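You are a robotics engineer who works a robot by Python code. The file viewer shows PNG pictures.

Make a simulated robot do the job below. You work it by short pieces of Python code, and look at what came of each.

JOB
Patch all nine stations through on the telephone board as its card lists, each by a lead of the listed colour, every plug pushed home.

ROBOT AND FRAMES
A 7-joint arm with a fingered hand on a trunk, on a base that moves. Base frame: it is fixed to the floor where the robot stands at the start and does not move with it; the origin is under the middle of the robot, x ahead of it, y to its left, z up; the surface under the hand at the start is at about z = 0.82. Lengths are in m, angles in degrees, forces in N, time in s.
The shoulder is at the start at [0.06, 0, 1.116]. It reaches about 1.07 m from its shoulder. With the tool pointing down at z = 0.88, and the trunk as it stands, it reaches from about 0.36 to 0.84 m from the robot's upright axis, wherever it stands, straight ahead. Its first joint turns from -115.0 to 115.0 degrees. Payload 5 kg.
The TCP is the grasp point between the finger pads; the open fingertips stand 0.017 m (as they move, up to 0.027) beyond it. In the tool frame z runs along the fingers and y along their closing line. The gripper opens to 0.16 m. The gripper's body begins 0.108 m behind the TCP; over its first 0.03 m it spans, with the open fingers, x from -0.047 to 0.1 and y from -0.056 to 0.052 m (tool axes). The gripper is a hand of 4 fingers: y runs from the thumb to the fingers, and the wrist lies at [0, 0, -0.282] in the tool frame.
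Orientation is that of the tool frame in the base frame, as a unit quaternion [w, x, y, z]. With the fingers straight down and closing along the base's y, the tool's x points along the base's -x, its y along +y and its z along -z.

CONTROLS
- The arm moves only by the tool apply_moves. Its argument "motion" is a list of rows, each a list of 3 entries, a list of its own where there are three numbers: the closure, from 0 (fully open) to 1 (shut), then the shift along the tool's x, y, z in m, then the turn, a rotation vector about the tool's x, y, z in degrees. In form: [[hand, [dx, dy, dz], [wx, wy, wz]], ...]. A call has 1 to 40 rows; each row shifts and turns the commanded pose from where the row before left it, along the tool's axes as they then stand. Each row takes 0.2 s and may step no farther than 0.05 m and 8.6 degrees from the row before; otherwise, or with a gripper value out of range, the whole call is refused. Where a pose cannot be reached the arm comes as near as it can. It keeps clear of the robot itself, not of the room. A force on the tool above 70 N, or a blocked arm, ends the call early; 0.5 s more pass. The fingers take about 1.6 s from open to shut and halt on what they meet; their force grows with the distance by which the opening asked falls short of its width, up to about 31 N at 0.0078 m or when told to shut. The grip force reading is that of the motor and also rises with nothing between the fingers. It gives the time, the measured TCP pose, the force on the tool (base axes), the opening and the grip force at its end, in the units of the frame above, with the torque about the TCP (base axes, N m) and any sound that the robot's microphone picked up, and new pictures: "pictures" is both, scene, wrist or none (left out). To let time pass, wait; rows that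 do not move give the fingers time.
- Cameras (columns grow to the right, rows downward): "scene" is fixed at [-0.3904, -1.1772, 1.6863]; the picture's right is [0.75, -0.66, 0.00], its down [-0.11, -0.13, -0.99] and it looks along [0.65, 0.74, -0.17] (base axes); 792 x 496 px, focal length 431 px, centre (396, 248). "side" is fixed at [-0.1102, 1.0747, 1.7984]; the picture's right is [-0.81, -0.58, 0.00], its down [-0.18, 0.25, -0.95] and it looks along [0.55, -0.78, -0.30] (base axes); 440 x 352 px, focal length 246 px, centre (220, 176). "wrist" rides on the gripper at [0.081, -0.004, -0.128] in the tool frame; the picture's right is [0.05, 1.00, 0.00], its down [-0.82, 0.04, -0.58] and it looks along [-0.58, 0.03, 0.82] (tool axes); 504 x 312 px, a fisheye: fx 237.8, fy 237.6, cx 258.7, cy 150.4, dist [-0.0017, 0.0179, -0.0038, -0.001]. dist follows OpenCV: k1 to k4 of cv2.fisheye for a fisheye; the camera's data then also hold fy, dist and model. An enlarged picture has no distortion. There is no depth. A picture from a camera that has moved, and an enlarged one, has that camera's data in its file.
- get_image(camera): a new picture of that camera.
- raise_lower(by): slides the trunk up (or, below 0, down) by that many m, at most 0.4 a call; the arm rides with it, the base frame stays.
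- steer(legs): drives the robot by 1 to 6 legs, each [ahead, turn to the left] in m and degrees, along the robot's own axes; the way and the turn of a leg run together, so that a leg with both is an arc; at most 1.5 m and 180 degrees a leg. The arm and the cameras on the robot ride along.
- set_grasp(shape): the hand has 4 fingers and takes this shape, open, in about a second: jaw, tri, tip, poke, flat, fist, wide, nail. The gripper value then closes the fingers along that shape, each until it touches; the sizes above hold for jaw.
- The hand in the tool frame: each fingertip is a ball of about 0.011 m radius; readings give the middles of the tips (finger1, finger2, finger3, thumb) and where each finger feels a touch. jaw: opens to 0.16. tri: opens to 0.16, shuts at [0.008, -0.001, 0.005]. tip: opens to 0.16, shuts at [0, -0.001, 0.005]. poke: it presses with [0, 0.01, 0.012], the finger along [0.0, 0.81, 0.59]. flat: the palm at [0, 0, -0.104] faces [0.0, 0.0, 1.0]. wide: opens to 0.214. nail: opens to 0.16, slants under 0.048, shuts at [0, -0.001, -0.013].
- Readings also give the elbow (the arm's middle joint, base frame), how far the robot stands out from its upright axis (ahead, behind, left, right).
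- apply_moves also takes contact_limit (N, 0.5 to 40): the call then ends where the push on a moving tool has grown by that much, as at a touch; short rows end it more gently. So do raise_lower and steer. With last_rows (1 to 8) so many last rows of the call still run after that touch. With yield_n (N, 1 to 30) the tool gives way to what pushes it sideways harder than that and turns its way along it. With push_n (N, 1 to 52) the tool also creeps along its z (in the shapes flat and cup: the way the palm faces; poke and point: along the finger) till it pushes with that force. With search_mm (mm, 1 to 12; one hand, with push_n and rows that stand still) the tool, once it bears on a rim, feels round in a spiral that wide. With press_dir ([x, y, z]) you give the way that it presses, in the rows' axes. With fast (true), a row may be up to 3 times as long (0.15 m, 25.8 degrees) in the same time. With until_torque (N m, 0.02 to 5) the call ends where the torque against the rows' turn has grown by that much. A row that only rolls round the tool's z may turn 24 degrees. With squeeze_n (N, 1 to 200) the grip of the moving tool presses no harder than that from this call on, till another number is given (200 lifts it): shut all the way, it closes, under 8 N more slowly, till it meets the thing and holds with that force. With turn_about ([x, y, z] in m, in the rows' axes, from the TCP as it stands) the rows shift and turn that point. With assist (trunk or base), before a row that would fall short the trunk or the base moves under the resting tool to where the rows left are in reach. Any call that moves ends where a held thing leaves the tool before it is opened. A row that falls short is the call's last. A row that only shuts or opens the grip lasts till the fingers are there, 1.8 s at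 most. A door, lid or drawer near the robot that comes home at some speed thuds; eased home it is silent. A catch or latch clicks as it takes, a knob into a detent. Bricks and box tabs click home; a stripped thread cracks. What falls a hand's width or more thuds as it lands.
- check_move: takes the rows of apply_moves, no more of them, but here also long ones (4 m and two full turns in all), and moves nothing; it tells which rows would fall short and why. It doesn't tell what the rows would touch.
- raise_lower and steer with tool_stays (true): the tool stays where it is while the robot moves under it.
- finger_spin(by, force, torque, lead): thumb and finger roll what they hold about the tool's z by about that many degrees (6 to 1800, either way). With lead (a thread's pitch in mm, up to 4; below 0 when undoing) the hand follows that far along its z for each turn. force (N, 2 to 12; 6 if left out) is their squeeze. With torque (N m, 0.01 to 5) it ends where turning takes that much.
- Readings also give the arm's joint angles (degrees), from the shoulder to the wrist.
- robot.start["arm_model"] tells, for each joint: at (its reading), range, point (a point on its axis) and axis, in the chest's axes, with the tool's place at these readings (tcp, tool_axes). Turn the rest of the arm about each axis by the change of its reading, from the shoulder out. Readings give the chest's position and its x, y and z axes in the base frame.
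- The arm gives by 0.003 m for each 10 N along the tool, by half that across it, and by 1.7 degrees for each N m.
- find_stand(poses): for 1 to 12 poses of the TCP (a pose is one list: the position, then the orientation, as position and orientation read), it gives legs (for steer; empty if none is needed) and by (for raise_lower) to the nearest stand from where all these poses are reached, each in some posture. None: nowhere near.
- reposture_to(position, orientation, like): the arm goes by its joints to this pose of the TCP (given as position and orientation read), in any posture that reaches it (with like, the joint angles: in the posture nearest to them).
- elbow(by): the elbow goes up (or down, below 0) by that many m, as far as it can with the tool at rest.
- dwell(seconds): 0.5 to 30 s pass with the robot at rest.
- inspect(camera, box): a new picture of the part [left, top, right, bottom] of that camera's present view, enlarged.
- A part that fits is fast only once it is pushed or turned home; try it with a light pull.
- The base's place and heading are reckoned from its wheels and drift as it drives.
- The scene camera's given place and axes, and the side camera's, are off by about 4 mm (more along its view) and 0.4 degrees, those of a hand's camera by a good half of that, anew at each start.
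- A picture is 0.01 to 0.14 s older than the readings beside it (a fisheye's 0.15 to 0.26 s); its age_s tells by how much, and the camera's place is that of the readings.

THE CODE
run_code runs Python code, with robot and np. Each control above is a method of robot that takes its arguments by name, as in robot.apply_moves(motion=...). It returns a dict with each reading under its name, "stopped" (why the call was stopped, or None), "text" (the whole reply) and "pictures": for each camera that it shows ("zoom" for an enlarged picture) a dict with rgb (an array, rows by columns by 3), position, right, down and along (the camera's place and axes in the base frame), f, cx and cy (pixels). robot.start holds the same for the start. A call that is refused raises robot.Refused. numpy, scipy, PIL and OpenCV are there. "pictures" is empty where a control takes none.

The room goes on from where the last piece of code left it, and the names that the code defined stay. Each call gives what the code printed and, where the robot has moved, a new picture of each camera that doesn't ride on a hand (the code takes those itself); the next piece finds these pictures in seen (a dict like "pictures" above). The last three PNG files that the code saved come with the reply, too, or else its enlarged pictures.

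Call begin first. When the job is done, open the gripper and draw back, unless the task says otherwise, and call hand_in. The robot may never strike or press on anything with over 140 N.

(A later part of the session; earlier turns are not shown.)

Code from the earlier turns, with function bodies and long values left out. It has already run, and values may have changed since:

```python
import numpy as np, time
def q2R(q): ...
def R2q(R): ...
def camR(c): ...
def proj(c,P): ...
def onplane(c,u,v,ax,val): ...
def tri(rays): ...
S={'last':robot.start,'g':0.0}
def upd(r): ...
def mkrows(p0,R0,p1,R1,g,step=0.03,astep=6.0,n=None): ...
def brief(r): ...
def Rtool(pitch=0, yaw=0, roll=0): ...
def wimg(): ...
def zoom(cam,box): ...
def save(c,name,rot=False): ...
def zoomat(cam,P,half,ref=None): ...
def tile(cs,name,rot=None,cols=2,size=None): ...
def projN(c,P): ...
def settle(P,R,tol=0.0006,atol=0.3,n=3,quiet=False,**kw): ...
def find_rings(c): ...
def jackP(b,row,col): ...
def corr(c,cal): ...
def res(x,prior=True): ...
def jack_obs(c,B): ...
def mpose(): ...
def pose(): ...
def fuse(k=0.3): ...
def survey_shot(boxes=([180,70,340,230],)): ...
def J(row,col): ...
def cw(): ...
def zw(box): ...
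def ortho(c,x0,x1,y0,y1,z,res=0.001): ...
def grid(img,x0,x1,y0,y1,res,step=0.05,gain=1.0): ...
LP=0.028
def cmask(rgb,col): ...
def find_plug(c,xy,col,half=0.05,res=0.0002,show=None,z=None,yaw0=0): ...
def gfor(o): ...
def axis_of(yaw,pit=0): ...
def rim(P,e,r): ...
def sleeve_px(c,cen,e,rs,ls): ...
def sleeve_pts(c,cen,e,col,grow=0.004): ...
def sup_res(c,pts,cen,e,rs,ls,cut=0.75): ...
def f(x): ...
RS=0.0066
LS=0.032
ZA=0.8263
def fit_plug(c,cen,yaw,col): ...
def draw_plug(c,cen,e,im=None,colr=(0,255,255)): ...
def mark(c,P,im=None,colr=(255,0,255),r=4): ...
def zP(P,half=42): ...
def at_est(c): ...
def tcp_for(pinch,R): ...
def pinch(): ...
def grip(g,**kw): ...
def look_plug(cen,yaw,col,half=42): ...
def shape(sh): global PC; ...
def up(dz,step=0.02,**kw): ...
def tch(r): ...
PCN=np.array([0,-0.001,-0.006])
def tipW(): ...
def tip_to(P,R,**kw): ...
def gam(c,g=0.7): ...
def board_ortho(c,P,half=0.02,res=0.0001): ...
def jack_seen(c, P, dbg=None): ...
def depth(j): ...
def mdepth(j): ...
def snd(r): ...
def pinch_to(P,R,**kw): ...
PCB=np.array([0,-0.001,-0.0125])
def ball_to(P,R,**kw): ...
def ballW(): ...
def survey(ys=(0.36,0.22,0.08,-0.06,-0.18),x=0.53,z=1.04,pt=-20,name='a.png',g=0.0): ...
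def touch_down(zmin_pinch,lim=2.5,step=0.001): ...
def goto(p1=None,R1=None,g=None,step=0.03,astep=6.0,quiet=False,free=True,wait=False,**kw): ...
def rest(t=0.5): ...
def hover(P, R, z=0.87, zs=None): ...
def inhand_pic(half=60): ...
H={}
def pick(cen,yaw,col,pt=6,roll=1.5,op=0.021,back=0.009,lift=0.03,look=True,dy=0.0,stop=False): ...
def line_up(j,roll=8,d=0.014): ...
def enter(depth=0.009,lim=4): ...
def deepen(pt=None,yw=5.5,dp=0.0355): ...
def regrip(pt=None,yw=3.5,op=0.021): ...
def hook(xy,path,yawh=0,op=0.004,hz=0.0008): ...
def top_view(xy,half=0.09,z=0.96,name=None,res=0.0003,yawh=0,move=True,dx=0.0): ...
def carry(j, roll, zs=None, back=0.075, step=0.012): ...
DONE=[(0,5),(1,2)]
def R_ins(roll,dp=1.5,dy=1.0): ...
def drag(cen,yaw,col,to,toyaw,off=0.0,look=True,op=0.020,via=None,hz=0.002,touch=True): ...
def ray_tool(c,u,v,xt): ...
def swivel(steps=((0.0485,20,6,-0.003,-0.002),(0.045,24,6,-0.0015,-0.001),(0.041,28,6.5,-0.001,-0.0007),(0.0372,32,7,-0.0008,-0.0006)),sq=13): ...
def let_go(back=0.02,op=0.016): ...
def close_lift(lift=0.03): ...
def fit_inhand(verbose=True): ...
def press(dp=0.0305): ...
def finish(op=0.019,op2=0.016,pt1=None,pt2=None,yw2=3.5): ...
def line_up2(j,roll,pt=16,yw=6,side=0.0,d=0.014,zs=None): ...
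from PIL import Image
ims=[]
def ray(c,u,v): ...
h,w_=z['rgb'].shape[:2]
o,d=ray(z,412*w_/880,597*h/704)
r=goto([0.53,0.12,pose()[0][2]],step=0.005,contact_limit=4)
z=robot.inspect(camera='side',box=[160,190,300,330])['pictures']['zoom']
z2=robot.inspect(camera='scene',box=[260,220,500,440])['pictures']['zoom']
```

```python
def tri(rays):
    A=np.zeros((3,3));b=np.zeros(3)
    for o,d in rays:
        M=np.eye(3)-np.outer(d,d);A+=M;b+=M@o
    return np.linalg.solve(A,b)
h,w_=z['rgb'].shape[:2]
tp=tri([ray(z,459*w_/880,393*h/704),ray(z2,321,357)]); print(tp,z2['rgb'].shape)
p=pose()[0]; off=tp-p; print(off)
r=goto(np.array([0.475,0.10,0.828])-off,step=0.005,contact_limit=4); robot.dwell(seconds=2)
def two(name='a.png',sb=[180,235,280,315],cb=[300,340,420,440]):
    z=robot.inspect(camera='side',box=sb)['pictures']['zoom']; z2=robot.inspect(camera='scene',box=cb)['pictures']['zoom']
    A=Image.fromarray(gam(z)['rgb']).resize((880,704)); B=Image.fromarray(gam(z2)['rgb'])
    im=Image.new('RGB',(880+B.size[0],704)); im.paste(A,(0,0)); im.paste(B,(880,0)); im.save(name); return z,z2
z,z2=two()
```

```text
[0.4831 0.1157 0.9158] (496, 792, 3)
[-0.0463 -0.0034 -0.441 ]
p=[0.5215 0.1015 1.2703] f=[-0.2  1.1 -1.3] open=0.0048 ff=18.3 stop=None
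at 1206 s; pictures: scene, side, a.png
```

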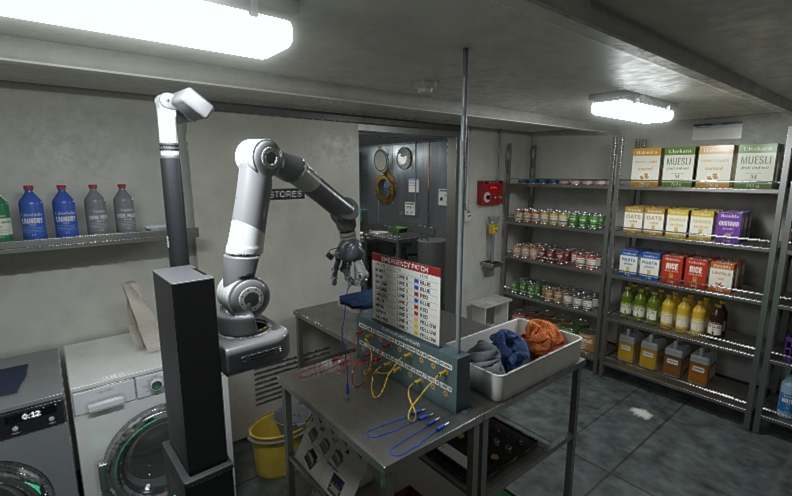

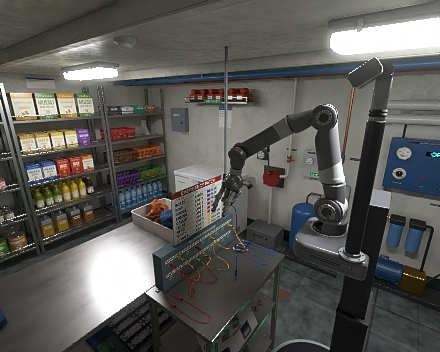

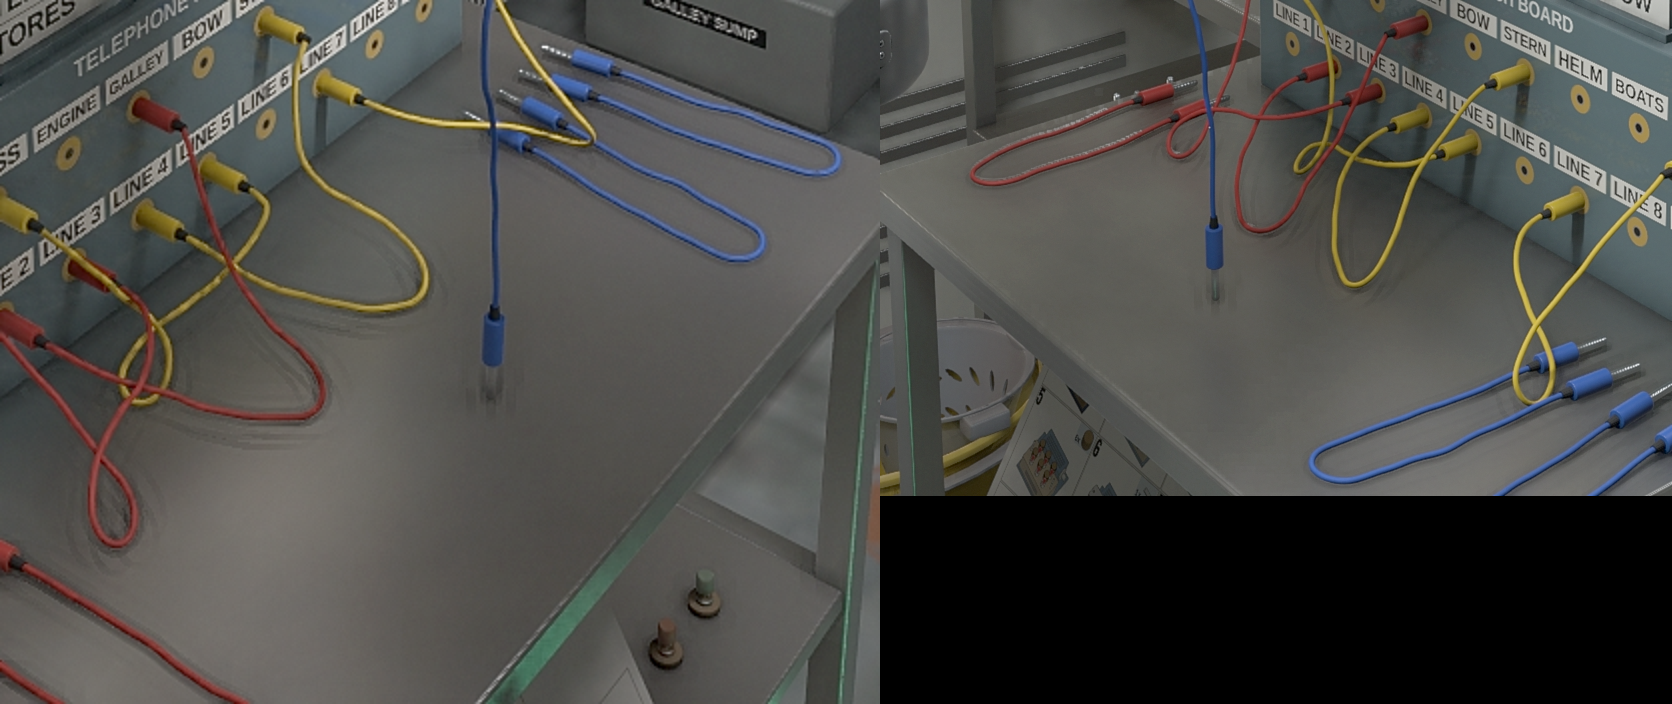

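```python
p=pose()[0]
for d in ([0,0.004,-0.009],[0,0.03,-0.016],[-0.003,0.065,-0.035],[-0.006,0.09,-0.07],[-0.008,0.11,-0.11]):
    r=goto(p+d,step=0.005,contact_limit=4,quiet=True)
print(brief(r)); robot.dwell(seconds=1)
z,z2=two()
```

```text
p=[0.513  0.2128 1.1609] f=[-0.4  0.4 -0.2] open=0.0048 ff=18.0 stop=None
at 1216 s; pictures: scene, side, a.png
```

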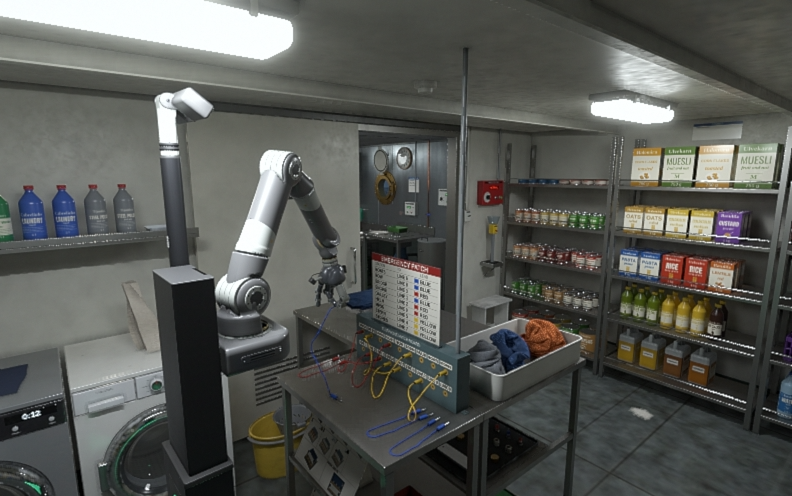

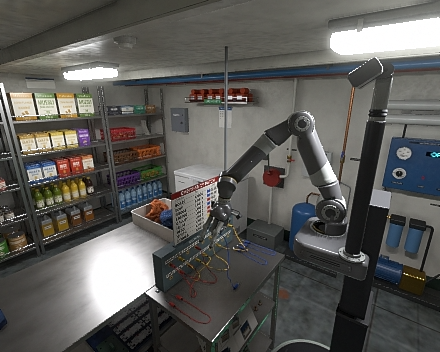

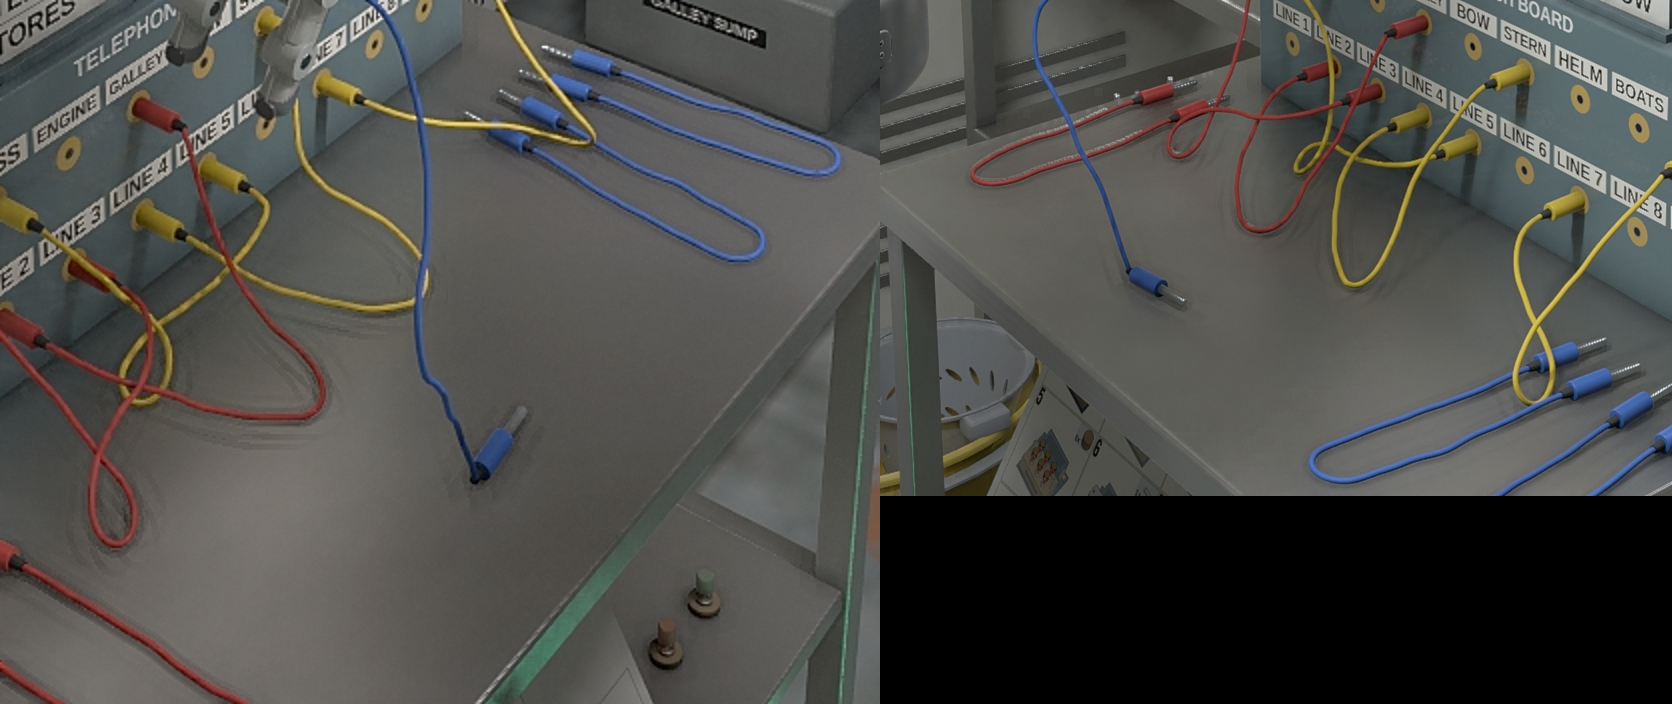

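```python
for q in ([0.55,0.31,1.09],[0.58,0.36,1.02]):
    r=goto(q,step=0.005,contact_limit=4,quiet=True)
print(brief(r),r['joint angles'])
r=upd(robot.raise_lower(by=-0.27,tool_stays=True)); print(brief(r),r['chest position'],r['joint angles']); S['p'],S['R']=mpose()
r=upd(robot.raise_lower(by=-0.11,contact_limit=4)); print(brief(r),r['chest position'],r['joint angles']); S['p'],S['R']=mpose()
rest(); z,z2=two(sb=[160,245,260,325],cb=[280,330,400,430])
im=fit_inhand(); tile([im,cw()],'b.png')
```

```text
p=[0.5835 0.3612 1.0196] f=[ 0.7 -0.4 -0.8] open=0.0047 ff=17.6 stop=None [-28.0, 48.3, 11.5, 92.6, -32.9, 38.4, -46.1]
p=[0.5834 0.3614 1.0209] f=[-0.4 -0.5  0.2] open=0.0047 ff=18.2 stop=None [0.0002, 0.0001, 1.0775] [-23.7, 28.2, 17.8, 83.8, -34.5, 72.2, -65.0]
p=[0.5845 0.3612 0.9112] f=[-0.1  0.2 -0.5] open=0.0047 ff=17.9 stop=None [-0.0003, -0.0005, 0.9658] [-23.8, 28.1, 17.5, 83.6, -34.4, 72.4, -65.3]
in hand: fwd 11.1 y -1.2 yaw -0.2 pitch 3.2 rms 1.6
at 1238 s; pictures: scene, side, a.png, b.png
```

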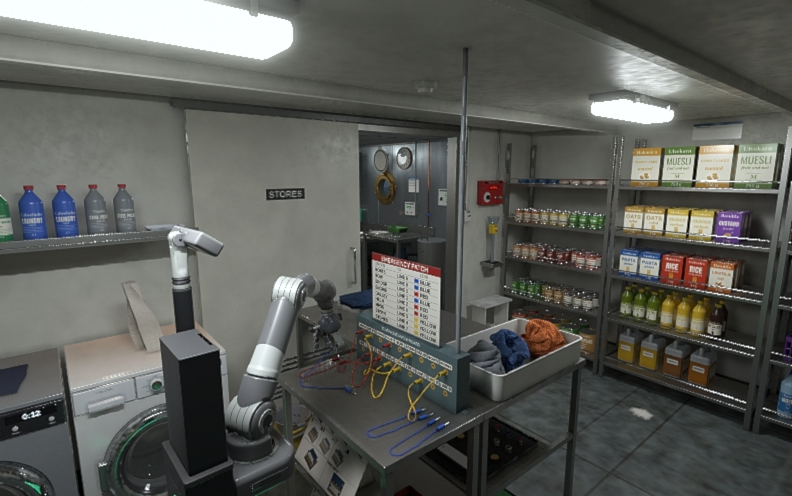

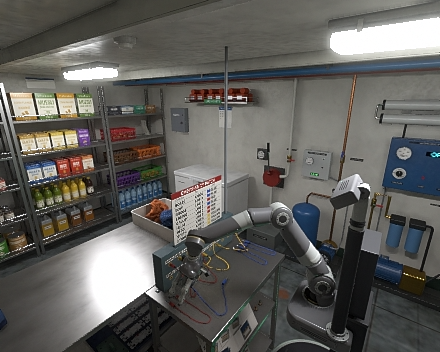

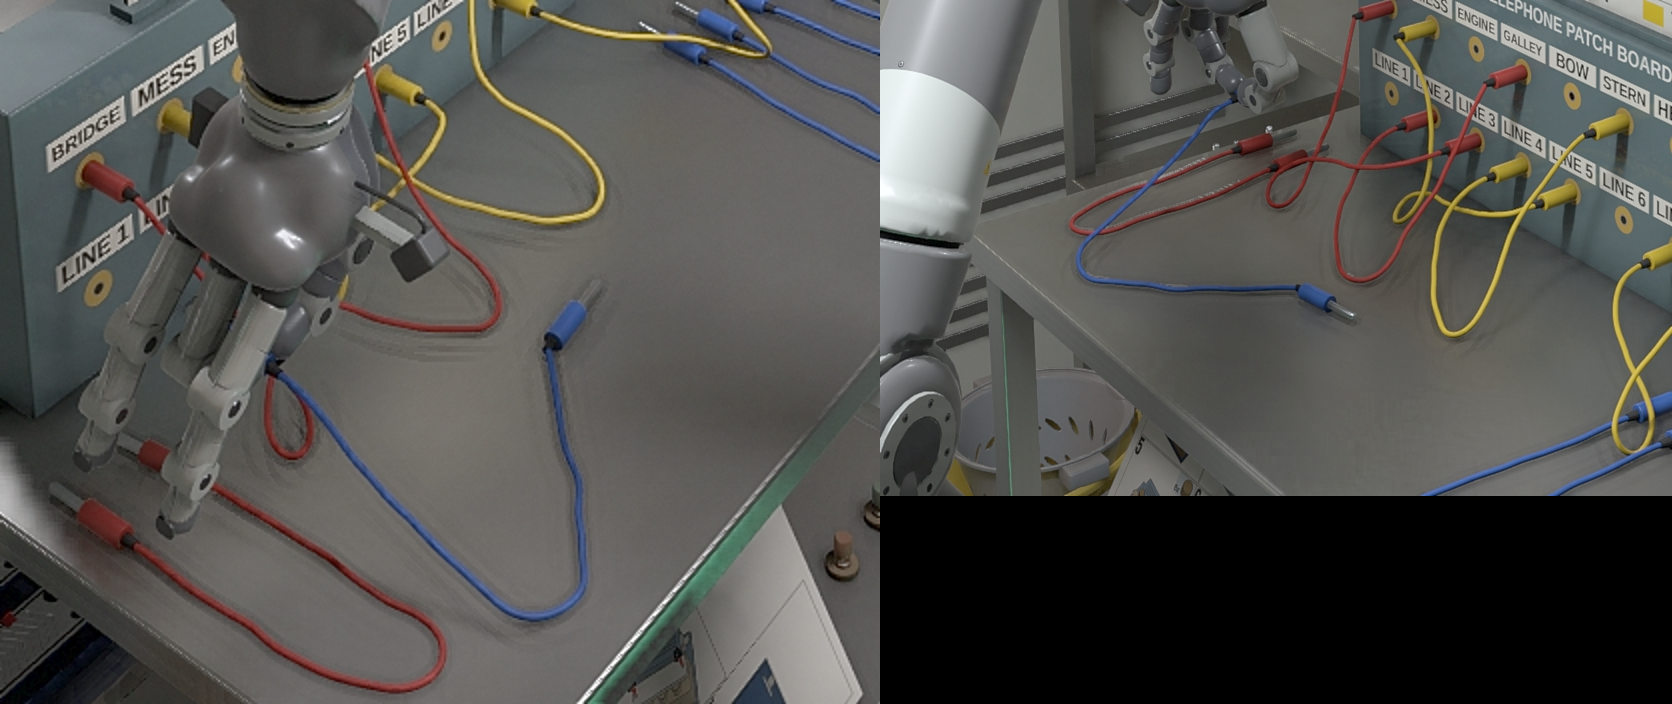

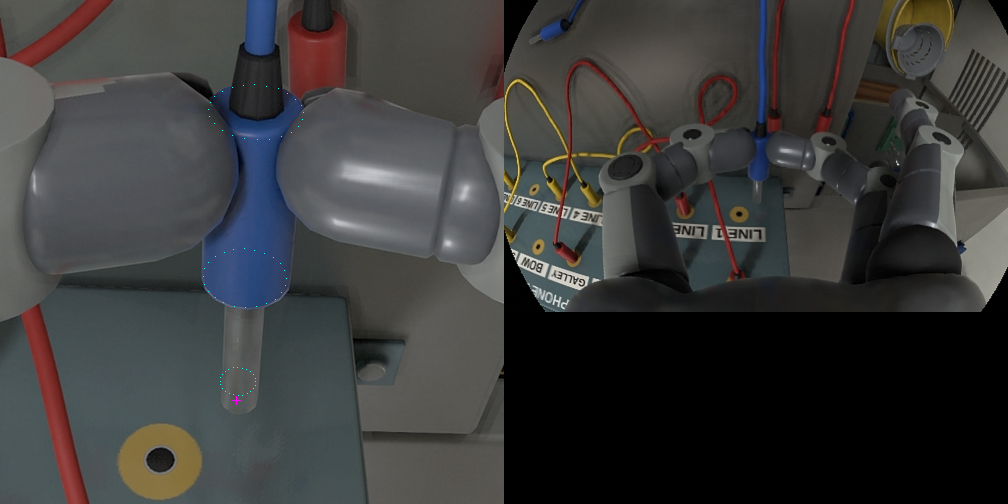

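```python
print(H['prior'])
for k in range(3):
    H['prior']=[H['fwd'],H['cen'][1],H['yaw'],H['pit']]; im=fit_inhand()
p,R=pose()
c=zoomat('scene',tipW(),12); 
a=draw_plug(gam(c),p+R@H['cen'],R@H['e'])
c2=zoomat('side',tipW(),10); 
b=draw_plug(gam(c2),p+R@H['cen'],R@H['e'])
tile([im,a,b],'b.png',cols=3)
```

```text
[0.0095, -0.001, 0, np.float64(8.000000000000002)]
in hand: fwd 11.0 y -1.2 yaw -0.2 pitch 3.1 rms 0.7
in hand: fwd 11.0 y -1.1 yaw -0.3 pitch 3.2 rms 0.7
in hand: fwd 11.0 y -1.1 yaw -0.3 pitch 3.2 rms 0.7
at 1238 s; pictures: none, as the robot has not moved
```

View b.png

```text
The path b.png is not an absolute path, it should start with `/`. Maybe you meant /b.png?
```

```python
import os
print(os.getcwd(),[ (f,os.path.getmtime(f)) for f in os.listdir('.') if f.endswith('.png')][:20])
tile([im,a,b],'c.png',cols=3,size=400)
```

```text
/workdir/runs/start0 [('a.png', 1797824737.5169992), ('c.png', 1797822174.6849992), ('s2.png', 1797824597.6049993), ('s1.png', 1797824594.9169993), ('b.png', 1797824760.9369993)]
at 1238 s; pictures: c.png
```

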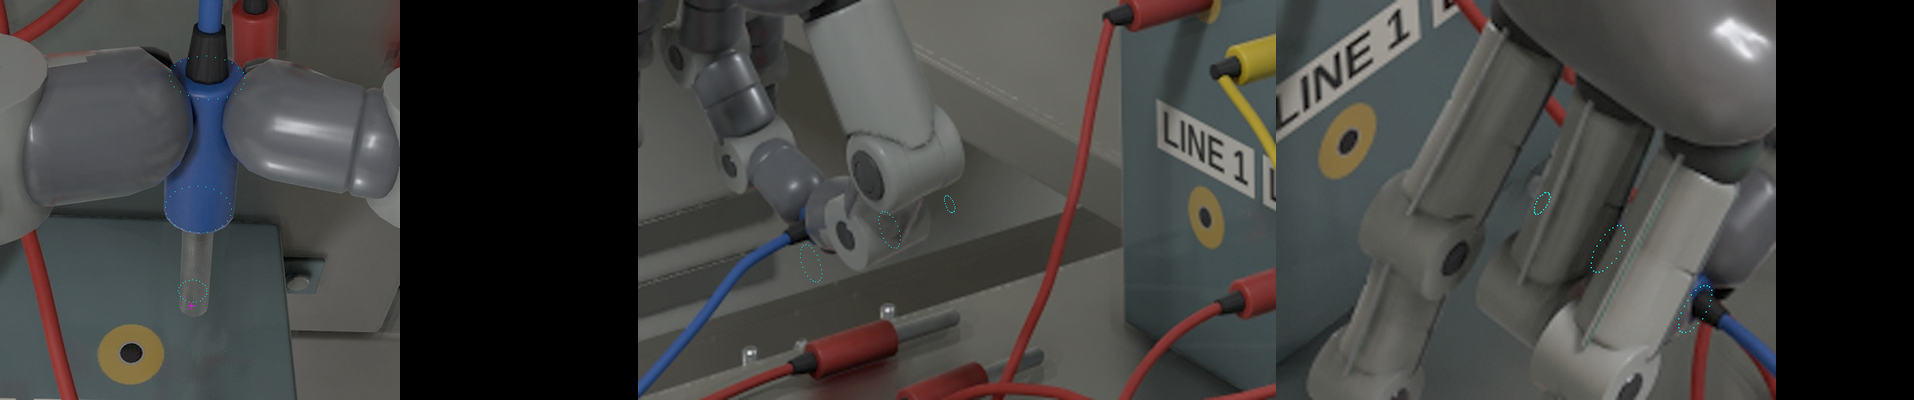

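```python
print(LS,LP,RS,ZA,PCN,PCB)
w=at_est(wimg())
cen,yaw,im2,c=look_plug(np.array([0.505,0.155,ZA]),-75,'b',half=30)
cen,yaw,im2,c=look_plug(cen,yaw,'b',half=30)
im2=draw_plug(gam(c),cen,axis_of(yaw))
p,R=pose()
b=at_est(zP(p+R@(H['cen']+H['e']*0.02),36)); im=draw_plug(gam(b),p+R@H['cen'],R@H['e']); mark(b,tipW(),im)
tile([im,im2],'a.png',size=800)
```

```text
0.032 0.028 0.0066 0.8263 [ 0.    -0.001 -0.006] [ 0.     -0.001  -0.0125]
plug [0.5171 0.1509 0.8263] -83.6 0.73
plug [0.5171 0.1509 0.8263] -83.6 0.73
at 1238 s; pictures: a.png
```

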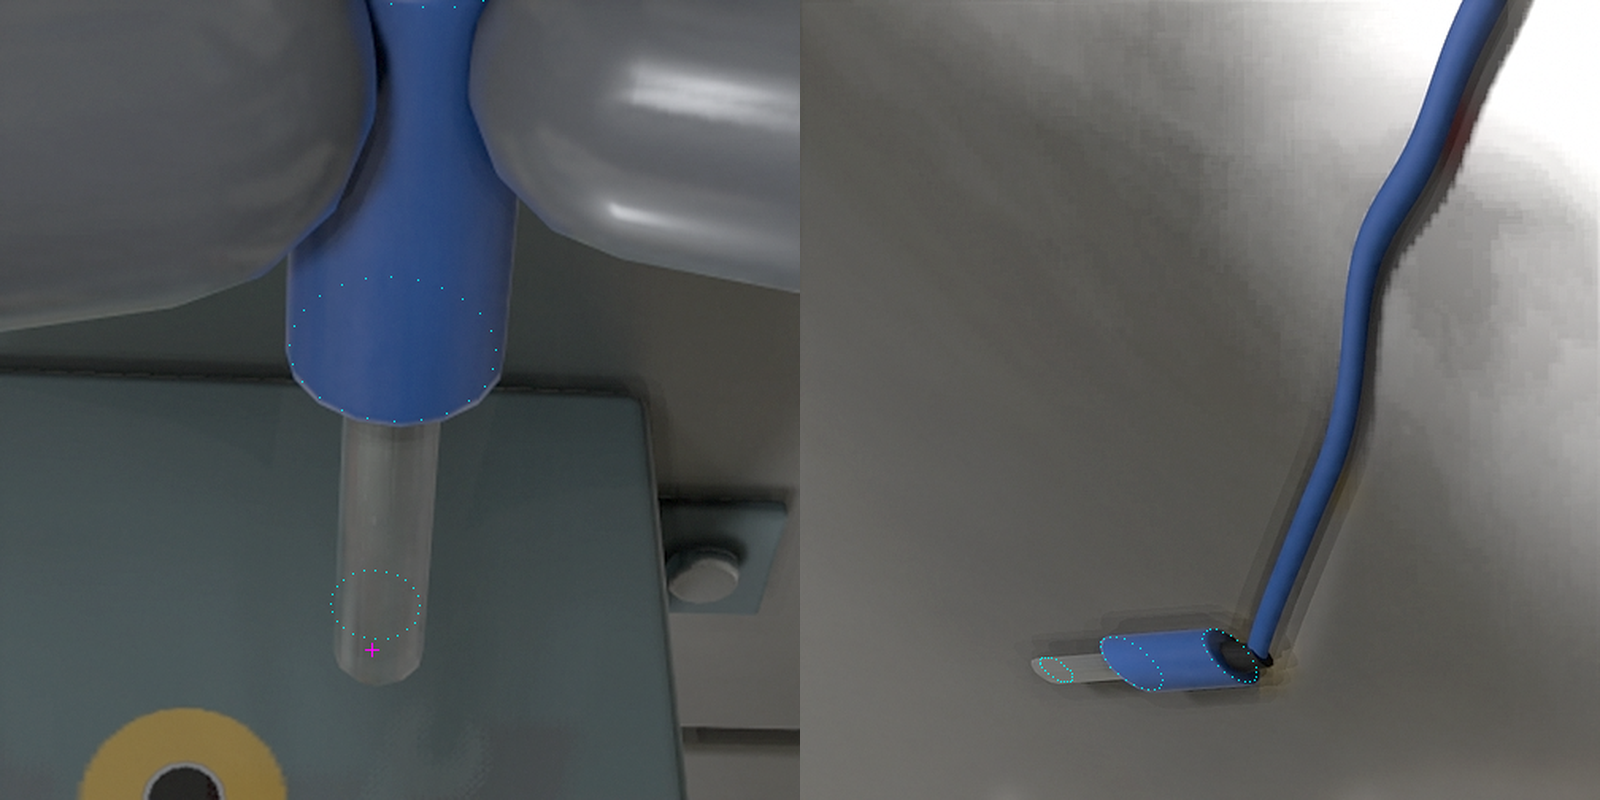

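```python
ims=line_up2((0,1),roll=0,pt=H['pit']+3,yw=1.5,side=0.02)
tile(ims,'a.png',cols=3,size=560)
z,z2=two('b.png',sb=[160,245,260,325],cb=[280,330,400,430])
```

```text
in hand: fwd 10.6 y -1.4 yaw 0.1 pitch 1.8 rms 0.8
jack seen [ 0.0297  0.8132 -0.7691] 11.24 85 p=[0.6632 0.3437 0.8716] f=[-0.4  0.8  0.5] open=0.0045 ff=18.1 stop=None [-22.0, 41.2, 15.4, 67.2, -37.3, 80.3, -74.2]
at 1248 s; pictures: scene, side, b.png
```

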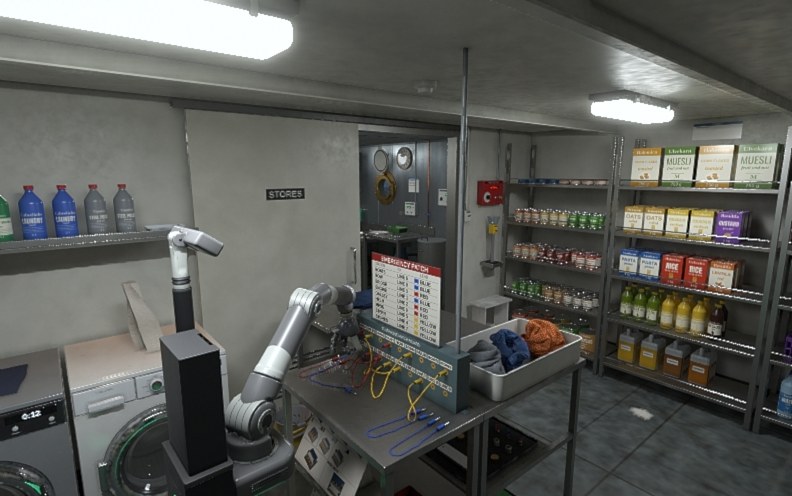

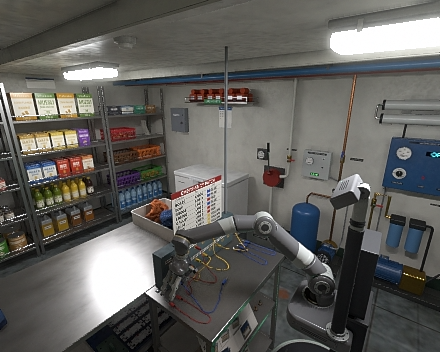

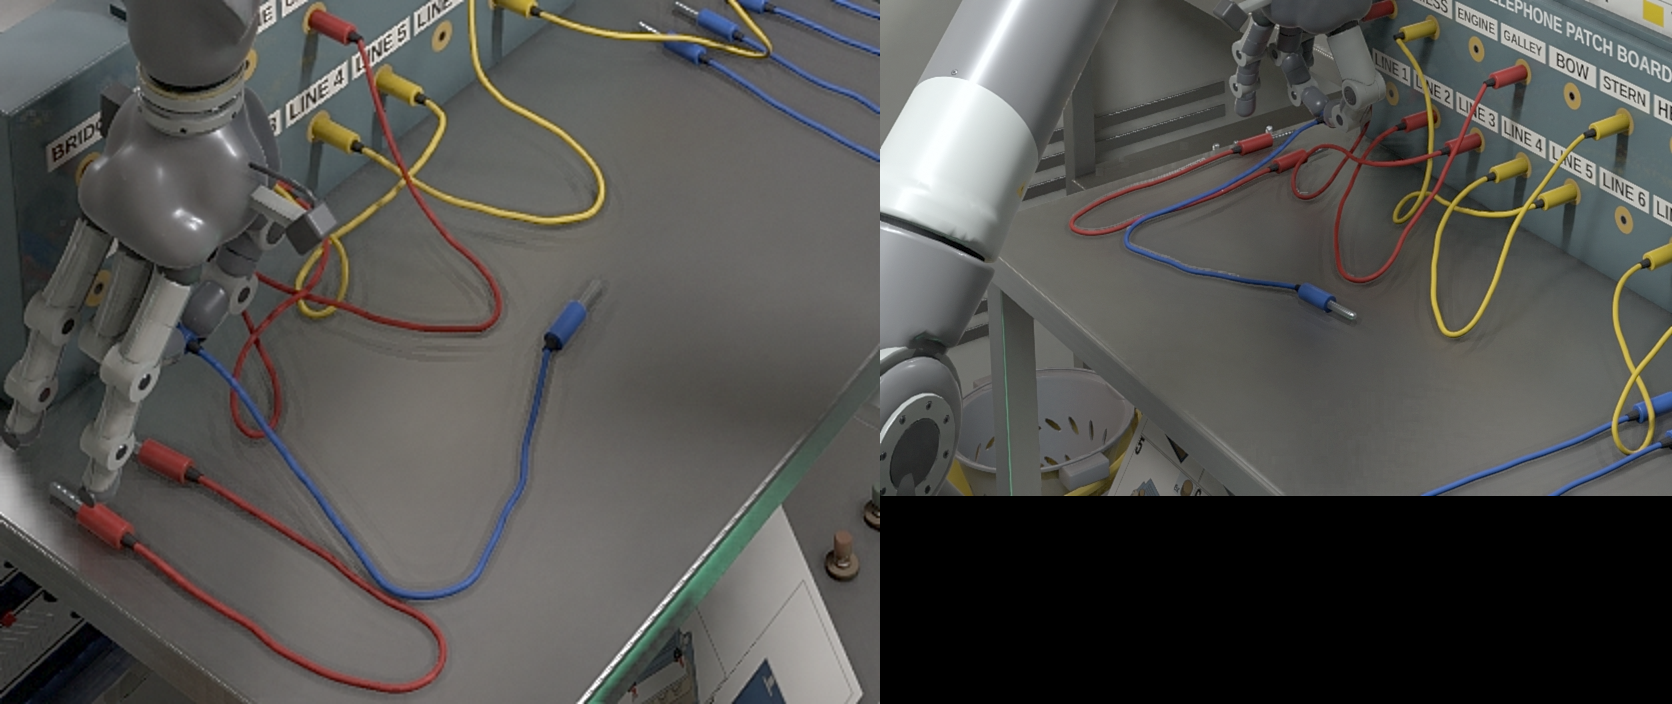

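View /workdir/runs/start0/a.png

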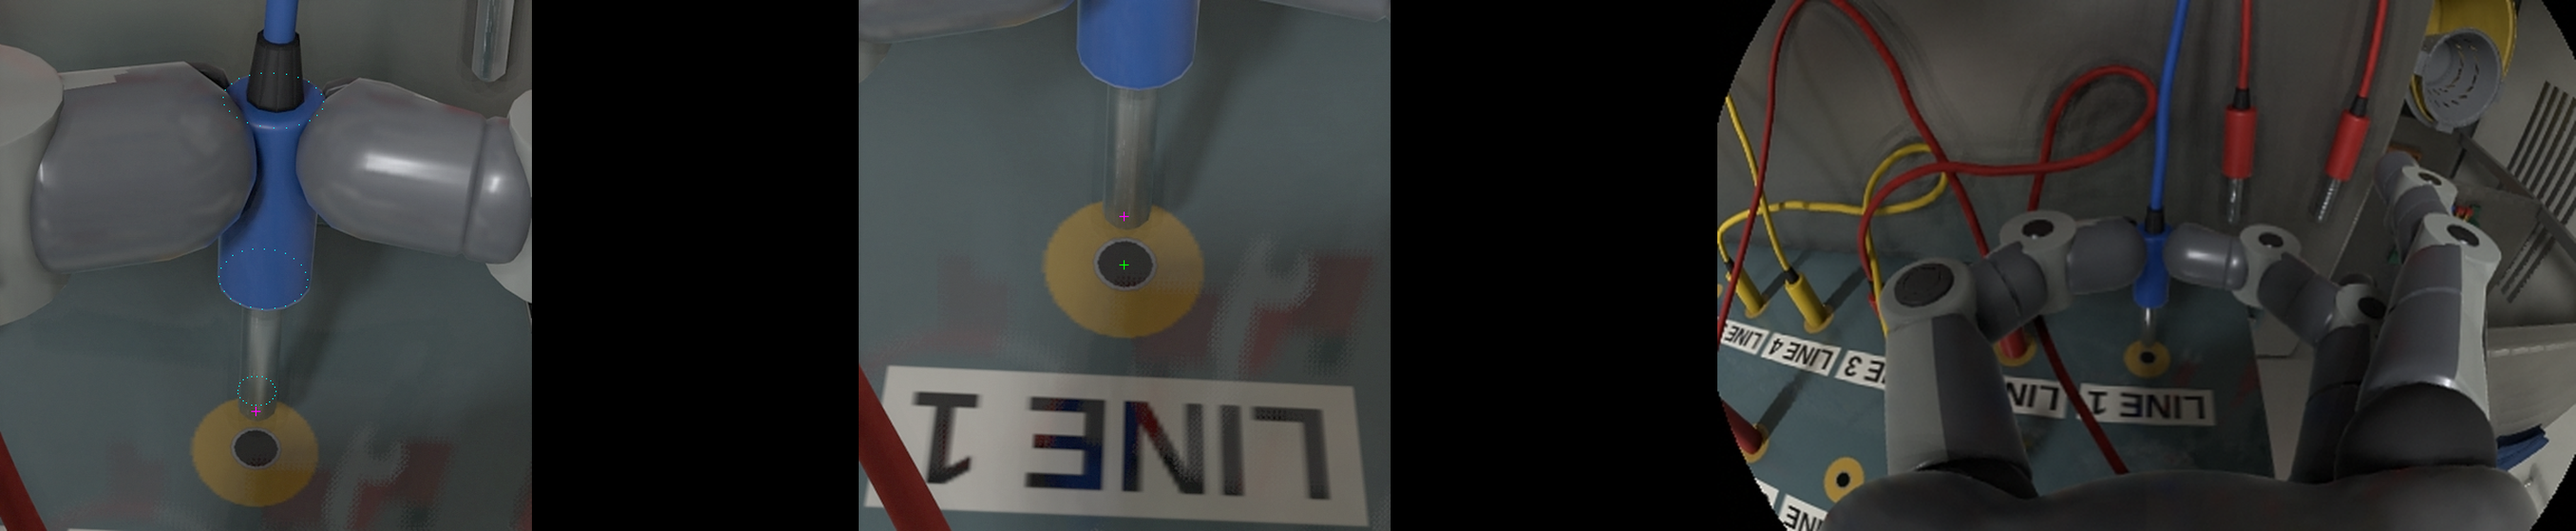

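```python
st,im=enter(0.009)
ims=[im]
if not st:
    st,a=deepen(pt=13,dp=max(0.0348,0.027+H['fwd'])); ims+=[a,cw()]
tile(ims,'a.png',cols=3,size=400)
```

```text
enter: stop False f [-3.4, -0.9, 0.5] m [0.0, -0.02, -0.06] depth 7.7
deepen: stop False f [-7.6, -1.8, 0.2] m [0.05, 0.04, -0.09] dp 40.7 [None, [-0.001, 0.0041, -0.0048], None, [-0.004, -0.0082, -0.0049]]
at 1255 s; pictures: scene, side, a.png
```

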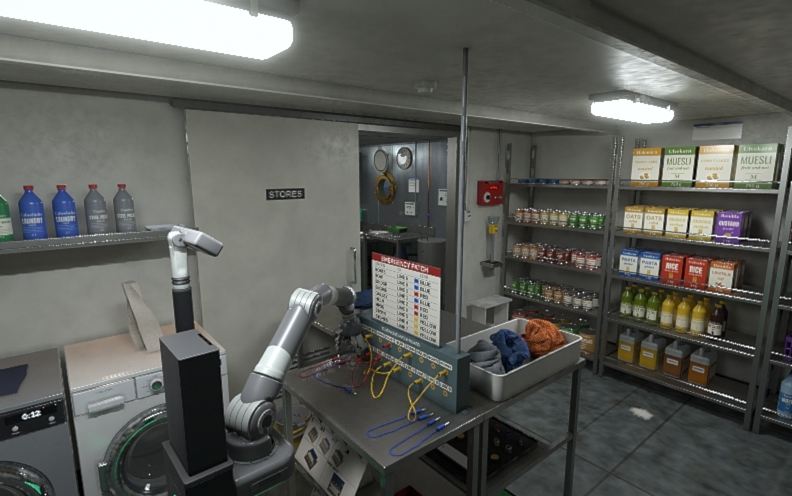

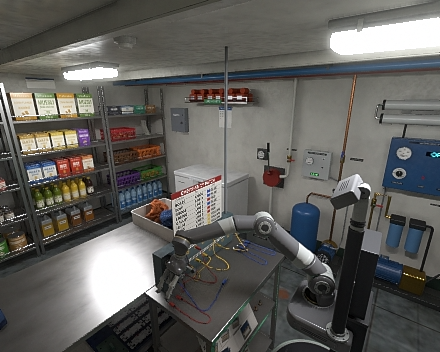

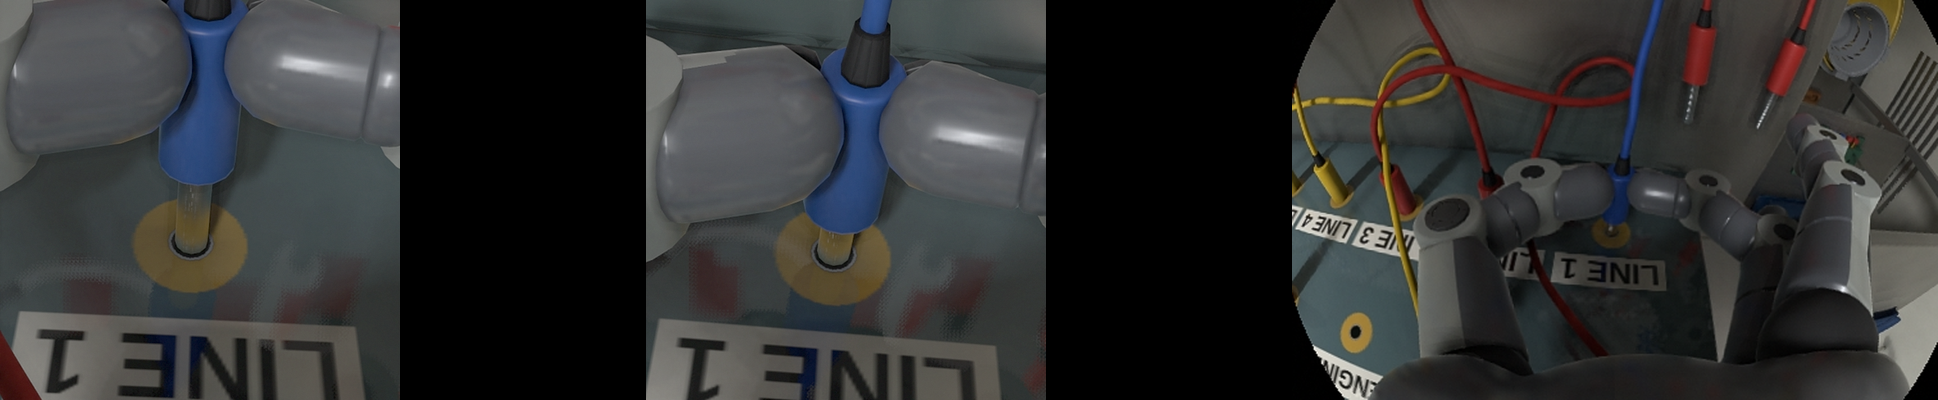

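```python
def finish2(op=0.019,op2=0.016,pt2=None,yw2=3.5):
    b=regrip(op=op,pt=pt2,yw=yw2); n0=len(S.get('sounds',[]))
    c=press()
    if not any('snap' in ' '.join(s_[1]) for s_ in S.get('sounds',[])[n0:]): print('NO SNAP'); return [b,c,cw()]
    d=let_go(op=op2); DONE.append(H['j'])
    return [b,c,d]
ims=finish2(pt2=19,yw2=4.5)
tile(ims,'a.png',cols=3,size=400); print(DONE)
```

```text
grip p=[0.694 0.344 0.872] f=[ 0.7 -0.1 -0.1] open=0.0211 ff=0.1 stop=None None [[-0.0007, 0.0216, -0.0122], [0.0005, -0.0237, -0.0142]]
  jack again [-0.0214 -0.5849  0.1418]
grip p=[0.6833 0.3442 0.8661] f=[-1.5 -0.9  0.1] open=0.0022 ff=14.7 stop=None [None, [0.0003, 0.0015, -0.0119], None, [-0.0051, -0.0086, -0.0114]] [[0.0001, 0.0084, -0.0131], [0.0, -0.0145, -0.0144]]
   SOUND ['heard: snap']
press: stop False f [-21.7, -3.8, 0.8] m [0.01, -0.3, -0.27] ball dp 39.8 0.001 [None, [-0.0001, 0.0018, -0.012], None, [-0.0073, -0.0094, -0.0098]] [(1266.3, ['heard: snap'])]
grip p=[0.6988 0.3443 0.8688] f=[0.4 0.7 0.7] open=0.0185 ff=0.1 stop=None None [[0.0001, 0.0191, -0.0111], [-0.0003, -0.0238, -0.0142]]
clear p=[0.6657 0.346  0.897 ] f=[ 0.8 -0.2  0.5] open=0.0171 ff=0.0 stop=None
[(0, 5), (1, 2), (0, 4), (1, 6), (0, 7), (1, 9), (0, 2), (1, 4), (0, 3), (1, 1), (0, 1)]
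at 1272 s; pictures: scene, side, a.png
```

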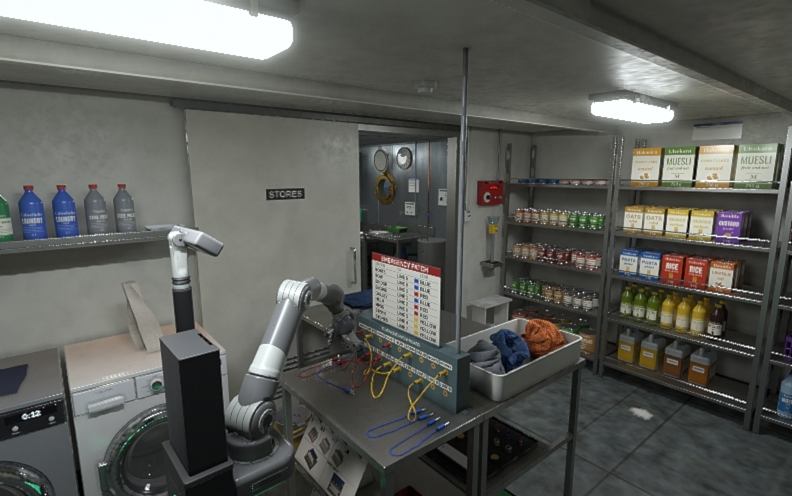

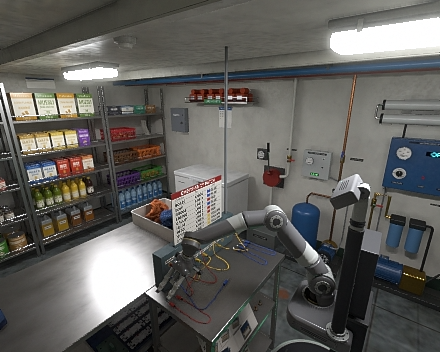

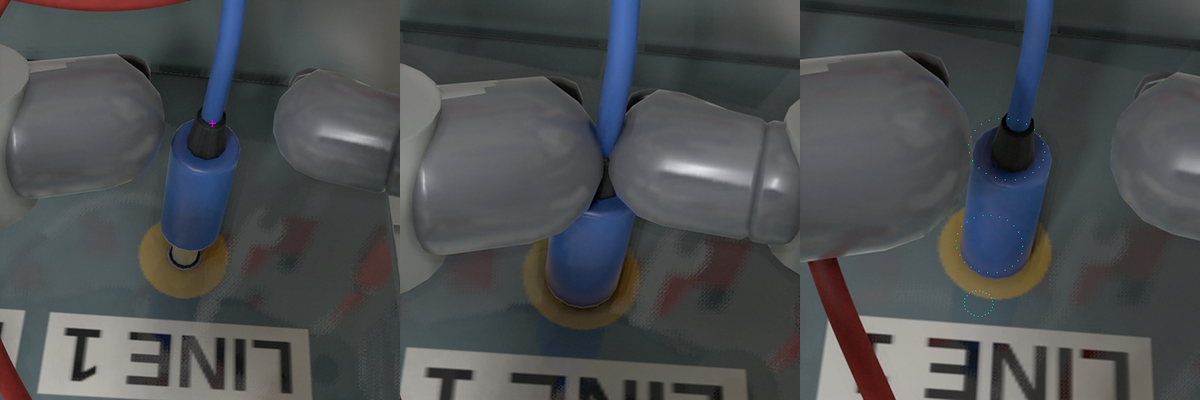

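```python
r=goto(pose()[0]+[-0.06,0.01,0.03],step=0.008,contact_limit=4)
r=goto(pose()[0]+[-0.05,0,0.05],Rtool(0,0,0),step=0.012,contact_limit=4)
grip(gfor(0.09))
im,c=top_view((0.52,0.20),half=0.16,z=1.0,name='a.png',res=0.0004)
print(S['last']['joint angles'],[ (j['range']) for j in robot.start['arm_model']['joints']] if 'joints' in robot.start['arm_model'] else robot.start['arm_model'])
```

```text
p=[0.6065 0.3543 0.9265] f=[0.  0.8 0.2] open=0.0171 ff=0.1 stop=None
p=[0.5577 0.356  0.9775] f=[0.9 0.  0.2] open=0.0171 ff=0.0 stop=None
grip p=[0.5579 0.356  0.9772] f=[ 0.6 -0.3  0.1] open=0.0899 ff=0.1 stop=None None [[0.0002, 0.0559, 0.0066], [0.001, -0.0582, 0.0043]]
[-10.1, 16.6, 14.7, 87.3, -32.0, 101.0, -96.3] {'at': [-0.97, 16.95, 8.51, 110.73, -19.69, 61.48, -95.55], 'range': [[-112.0, 112.0], [-18.0, 155.0], [-147.0, 147.0], [2.0, 147.0], [-164.0, 164.0], [-164.0, 164.0], [-172.0, 172.0]], 'point': [[0.0599, -0.0001, -0.0999], [0.0599, -0.0001, 0.0001], [0.0938, 0.0005, 0.1111], [0.21, 0.0083, 0.3587], [0.332, 0.0298, 0.3136], [0.5403, 0.0704, 0.151], [0.5403, 0.0704, 0.081]], 'axis': [[0.0, 0.0001, -1.0], [-0.0169, 0.9999, 0.0001], [0.2915, 0.0049, 0.9566], [-0.1583, 0.9864, 0.0432], [0.7792, 0.1517, -0.6082], [0.0837, 0.8619, -0.5002], [0.0, 0.0, -1.0]], 'slides': [False, False, False, False, False, False, False], 'tcp': [0.5403, 0.0704, -0.1307], 'tool_axes': [[-1.0, -0.0001, 0.0], [-0.0001, 1.0, 0.0], [0.0, 0.0, -1.0]]}
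at 1283 s; pictures: scene, side, a.png
```

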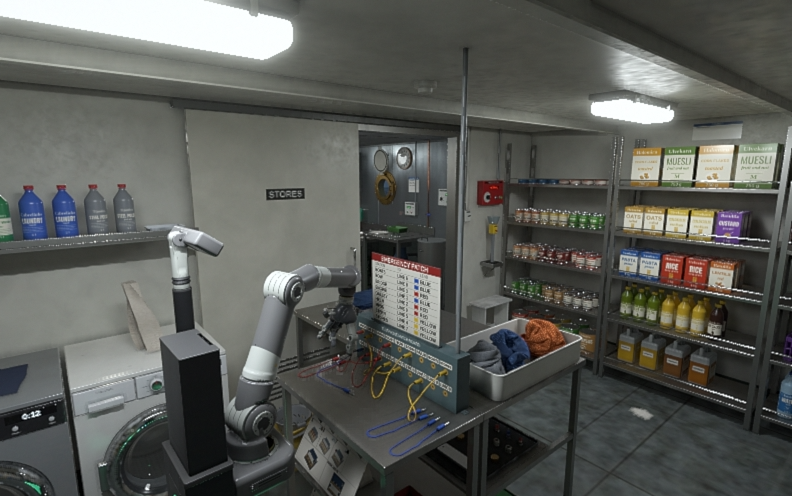

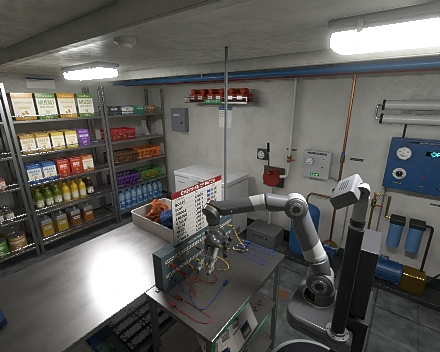

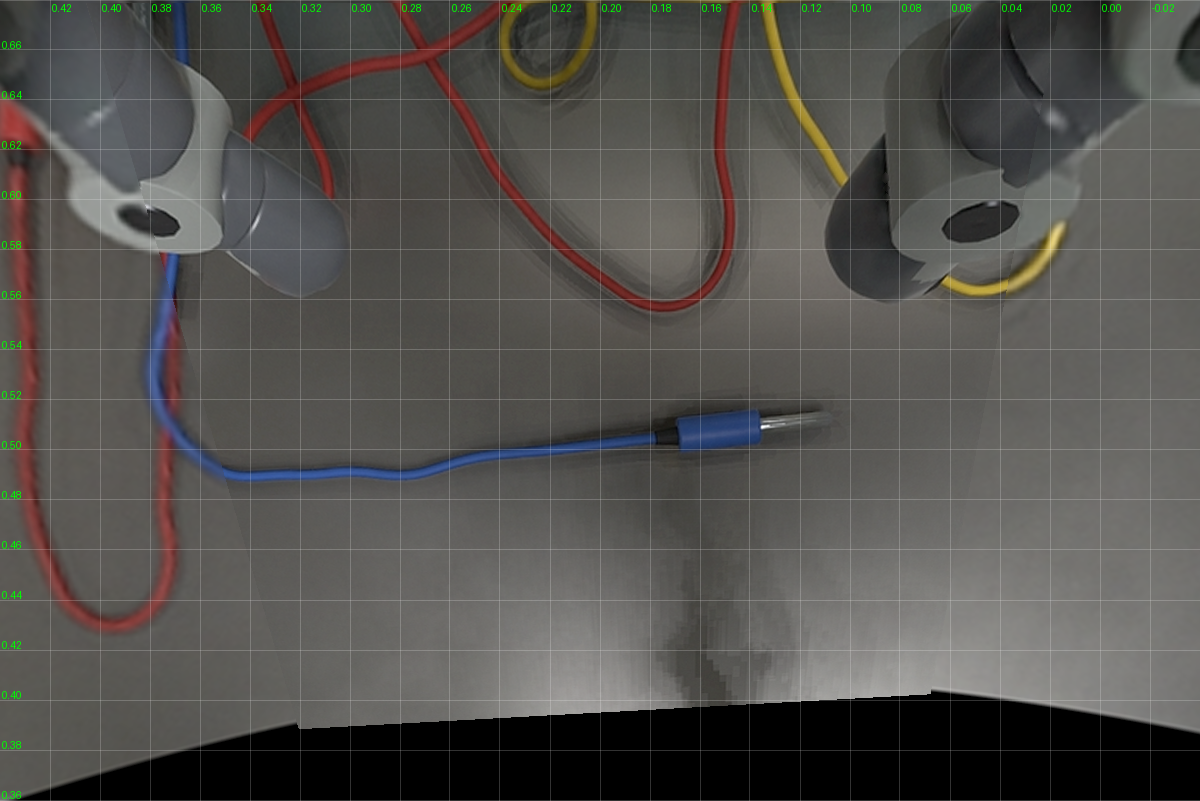

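```python
shape('tip'); grip(gfor(0.02),squeeze_n=3)
pinch_to([0.47,0.155,0.99],Rtool(0,-130,0),astep=8,quiet=True)
r=pinch_to([0.49,0.155,0.97],Rtool(0,-264,0),astep=8); print(r['joint angles'])
```

```text
grip p=[0.5192 0.2006 0.9935] f=[-0.6  1.7 -0.7] open=0.0219 ff=0.0 stop=None None [[-0.0008, 0.0177, 0.0059], [-0.0001, -0.0241, 0.0035]]
p=[0.4893 0.1538 0.9766] f=[-0.5  0.1 -0.6] open=0.0225 ff=0.1 stop=None
[-18.7, 4.7, 1.1, 104.0, -24.8, 84.9, 169.6]
at 1295 s; pictures: scene, side
```

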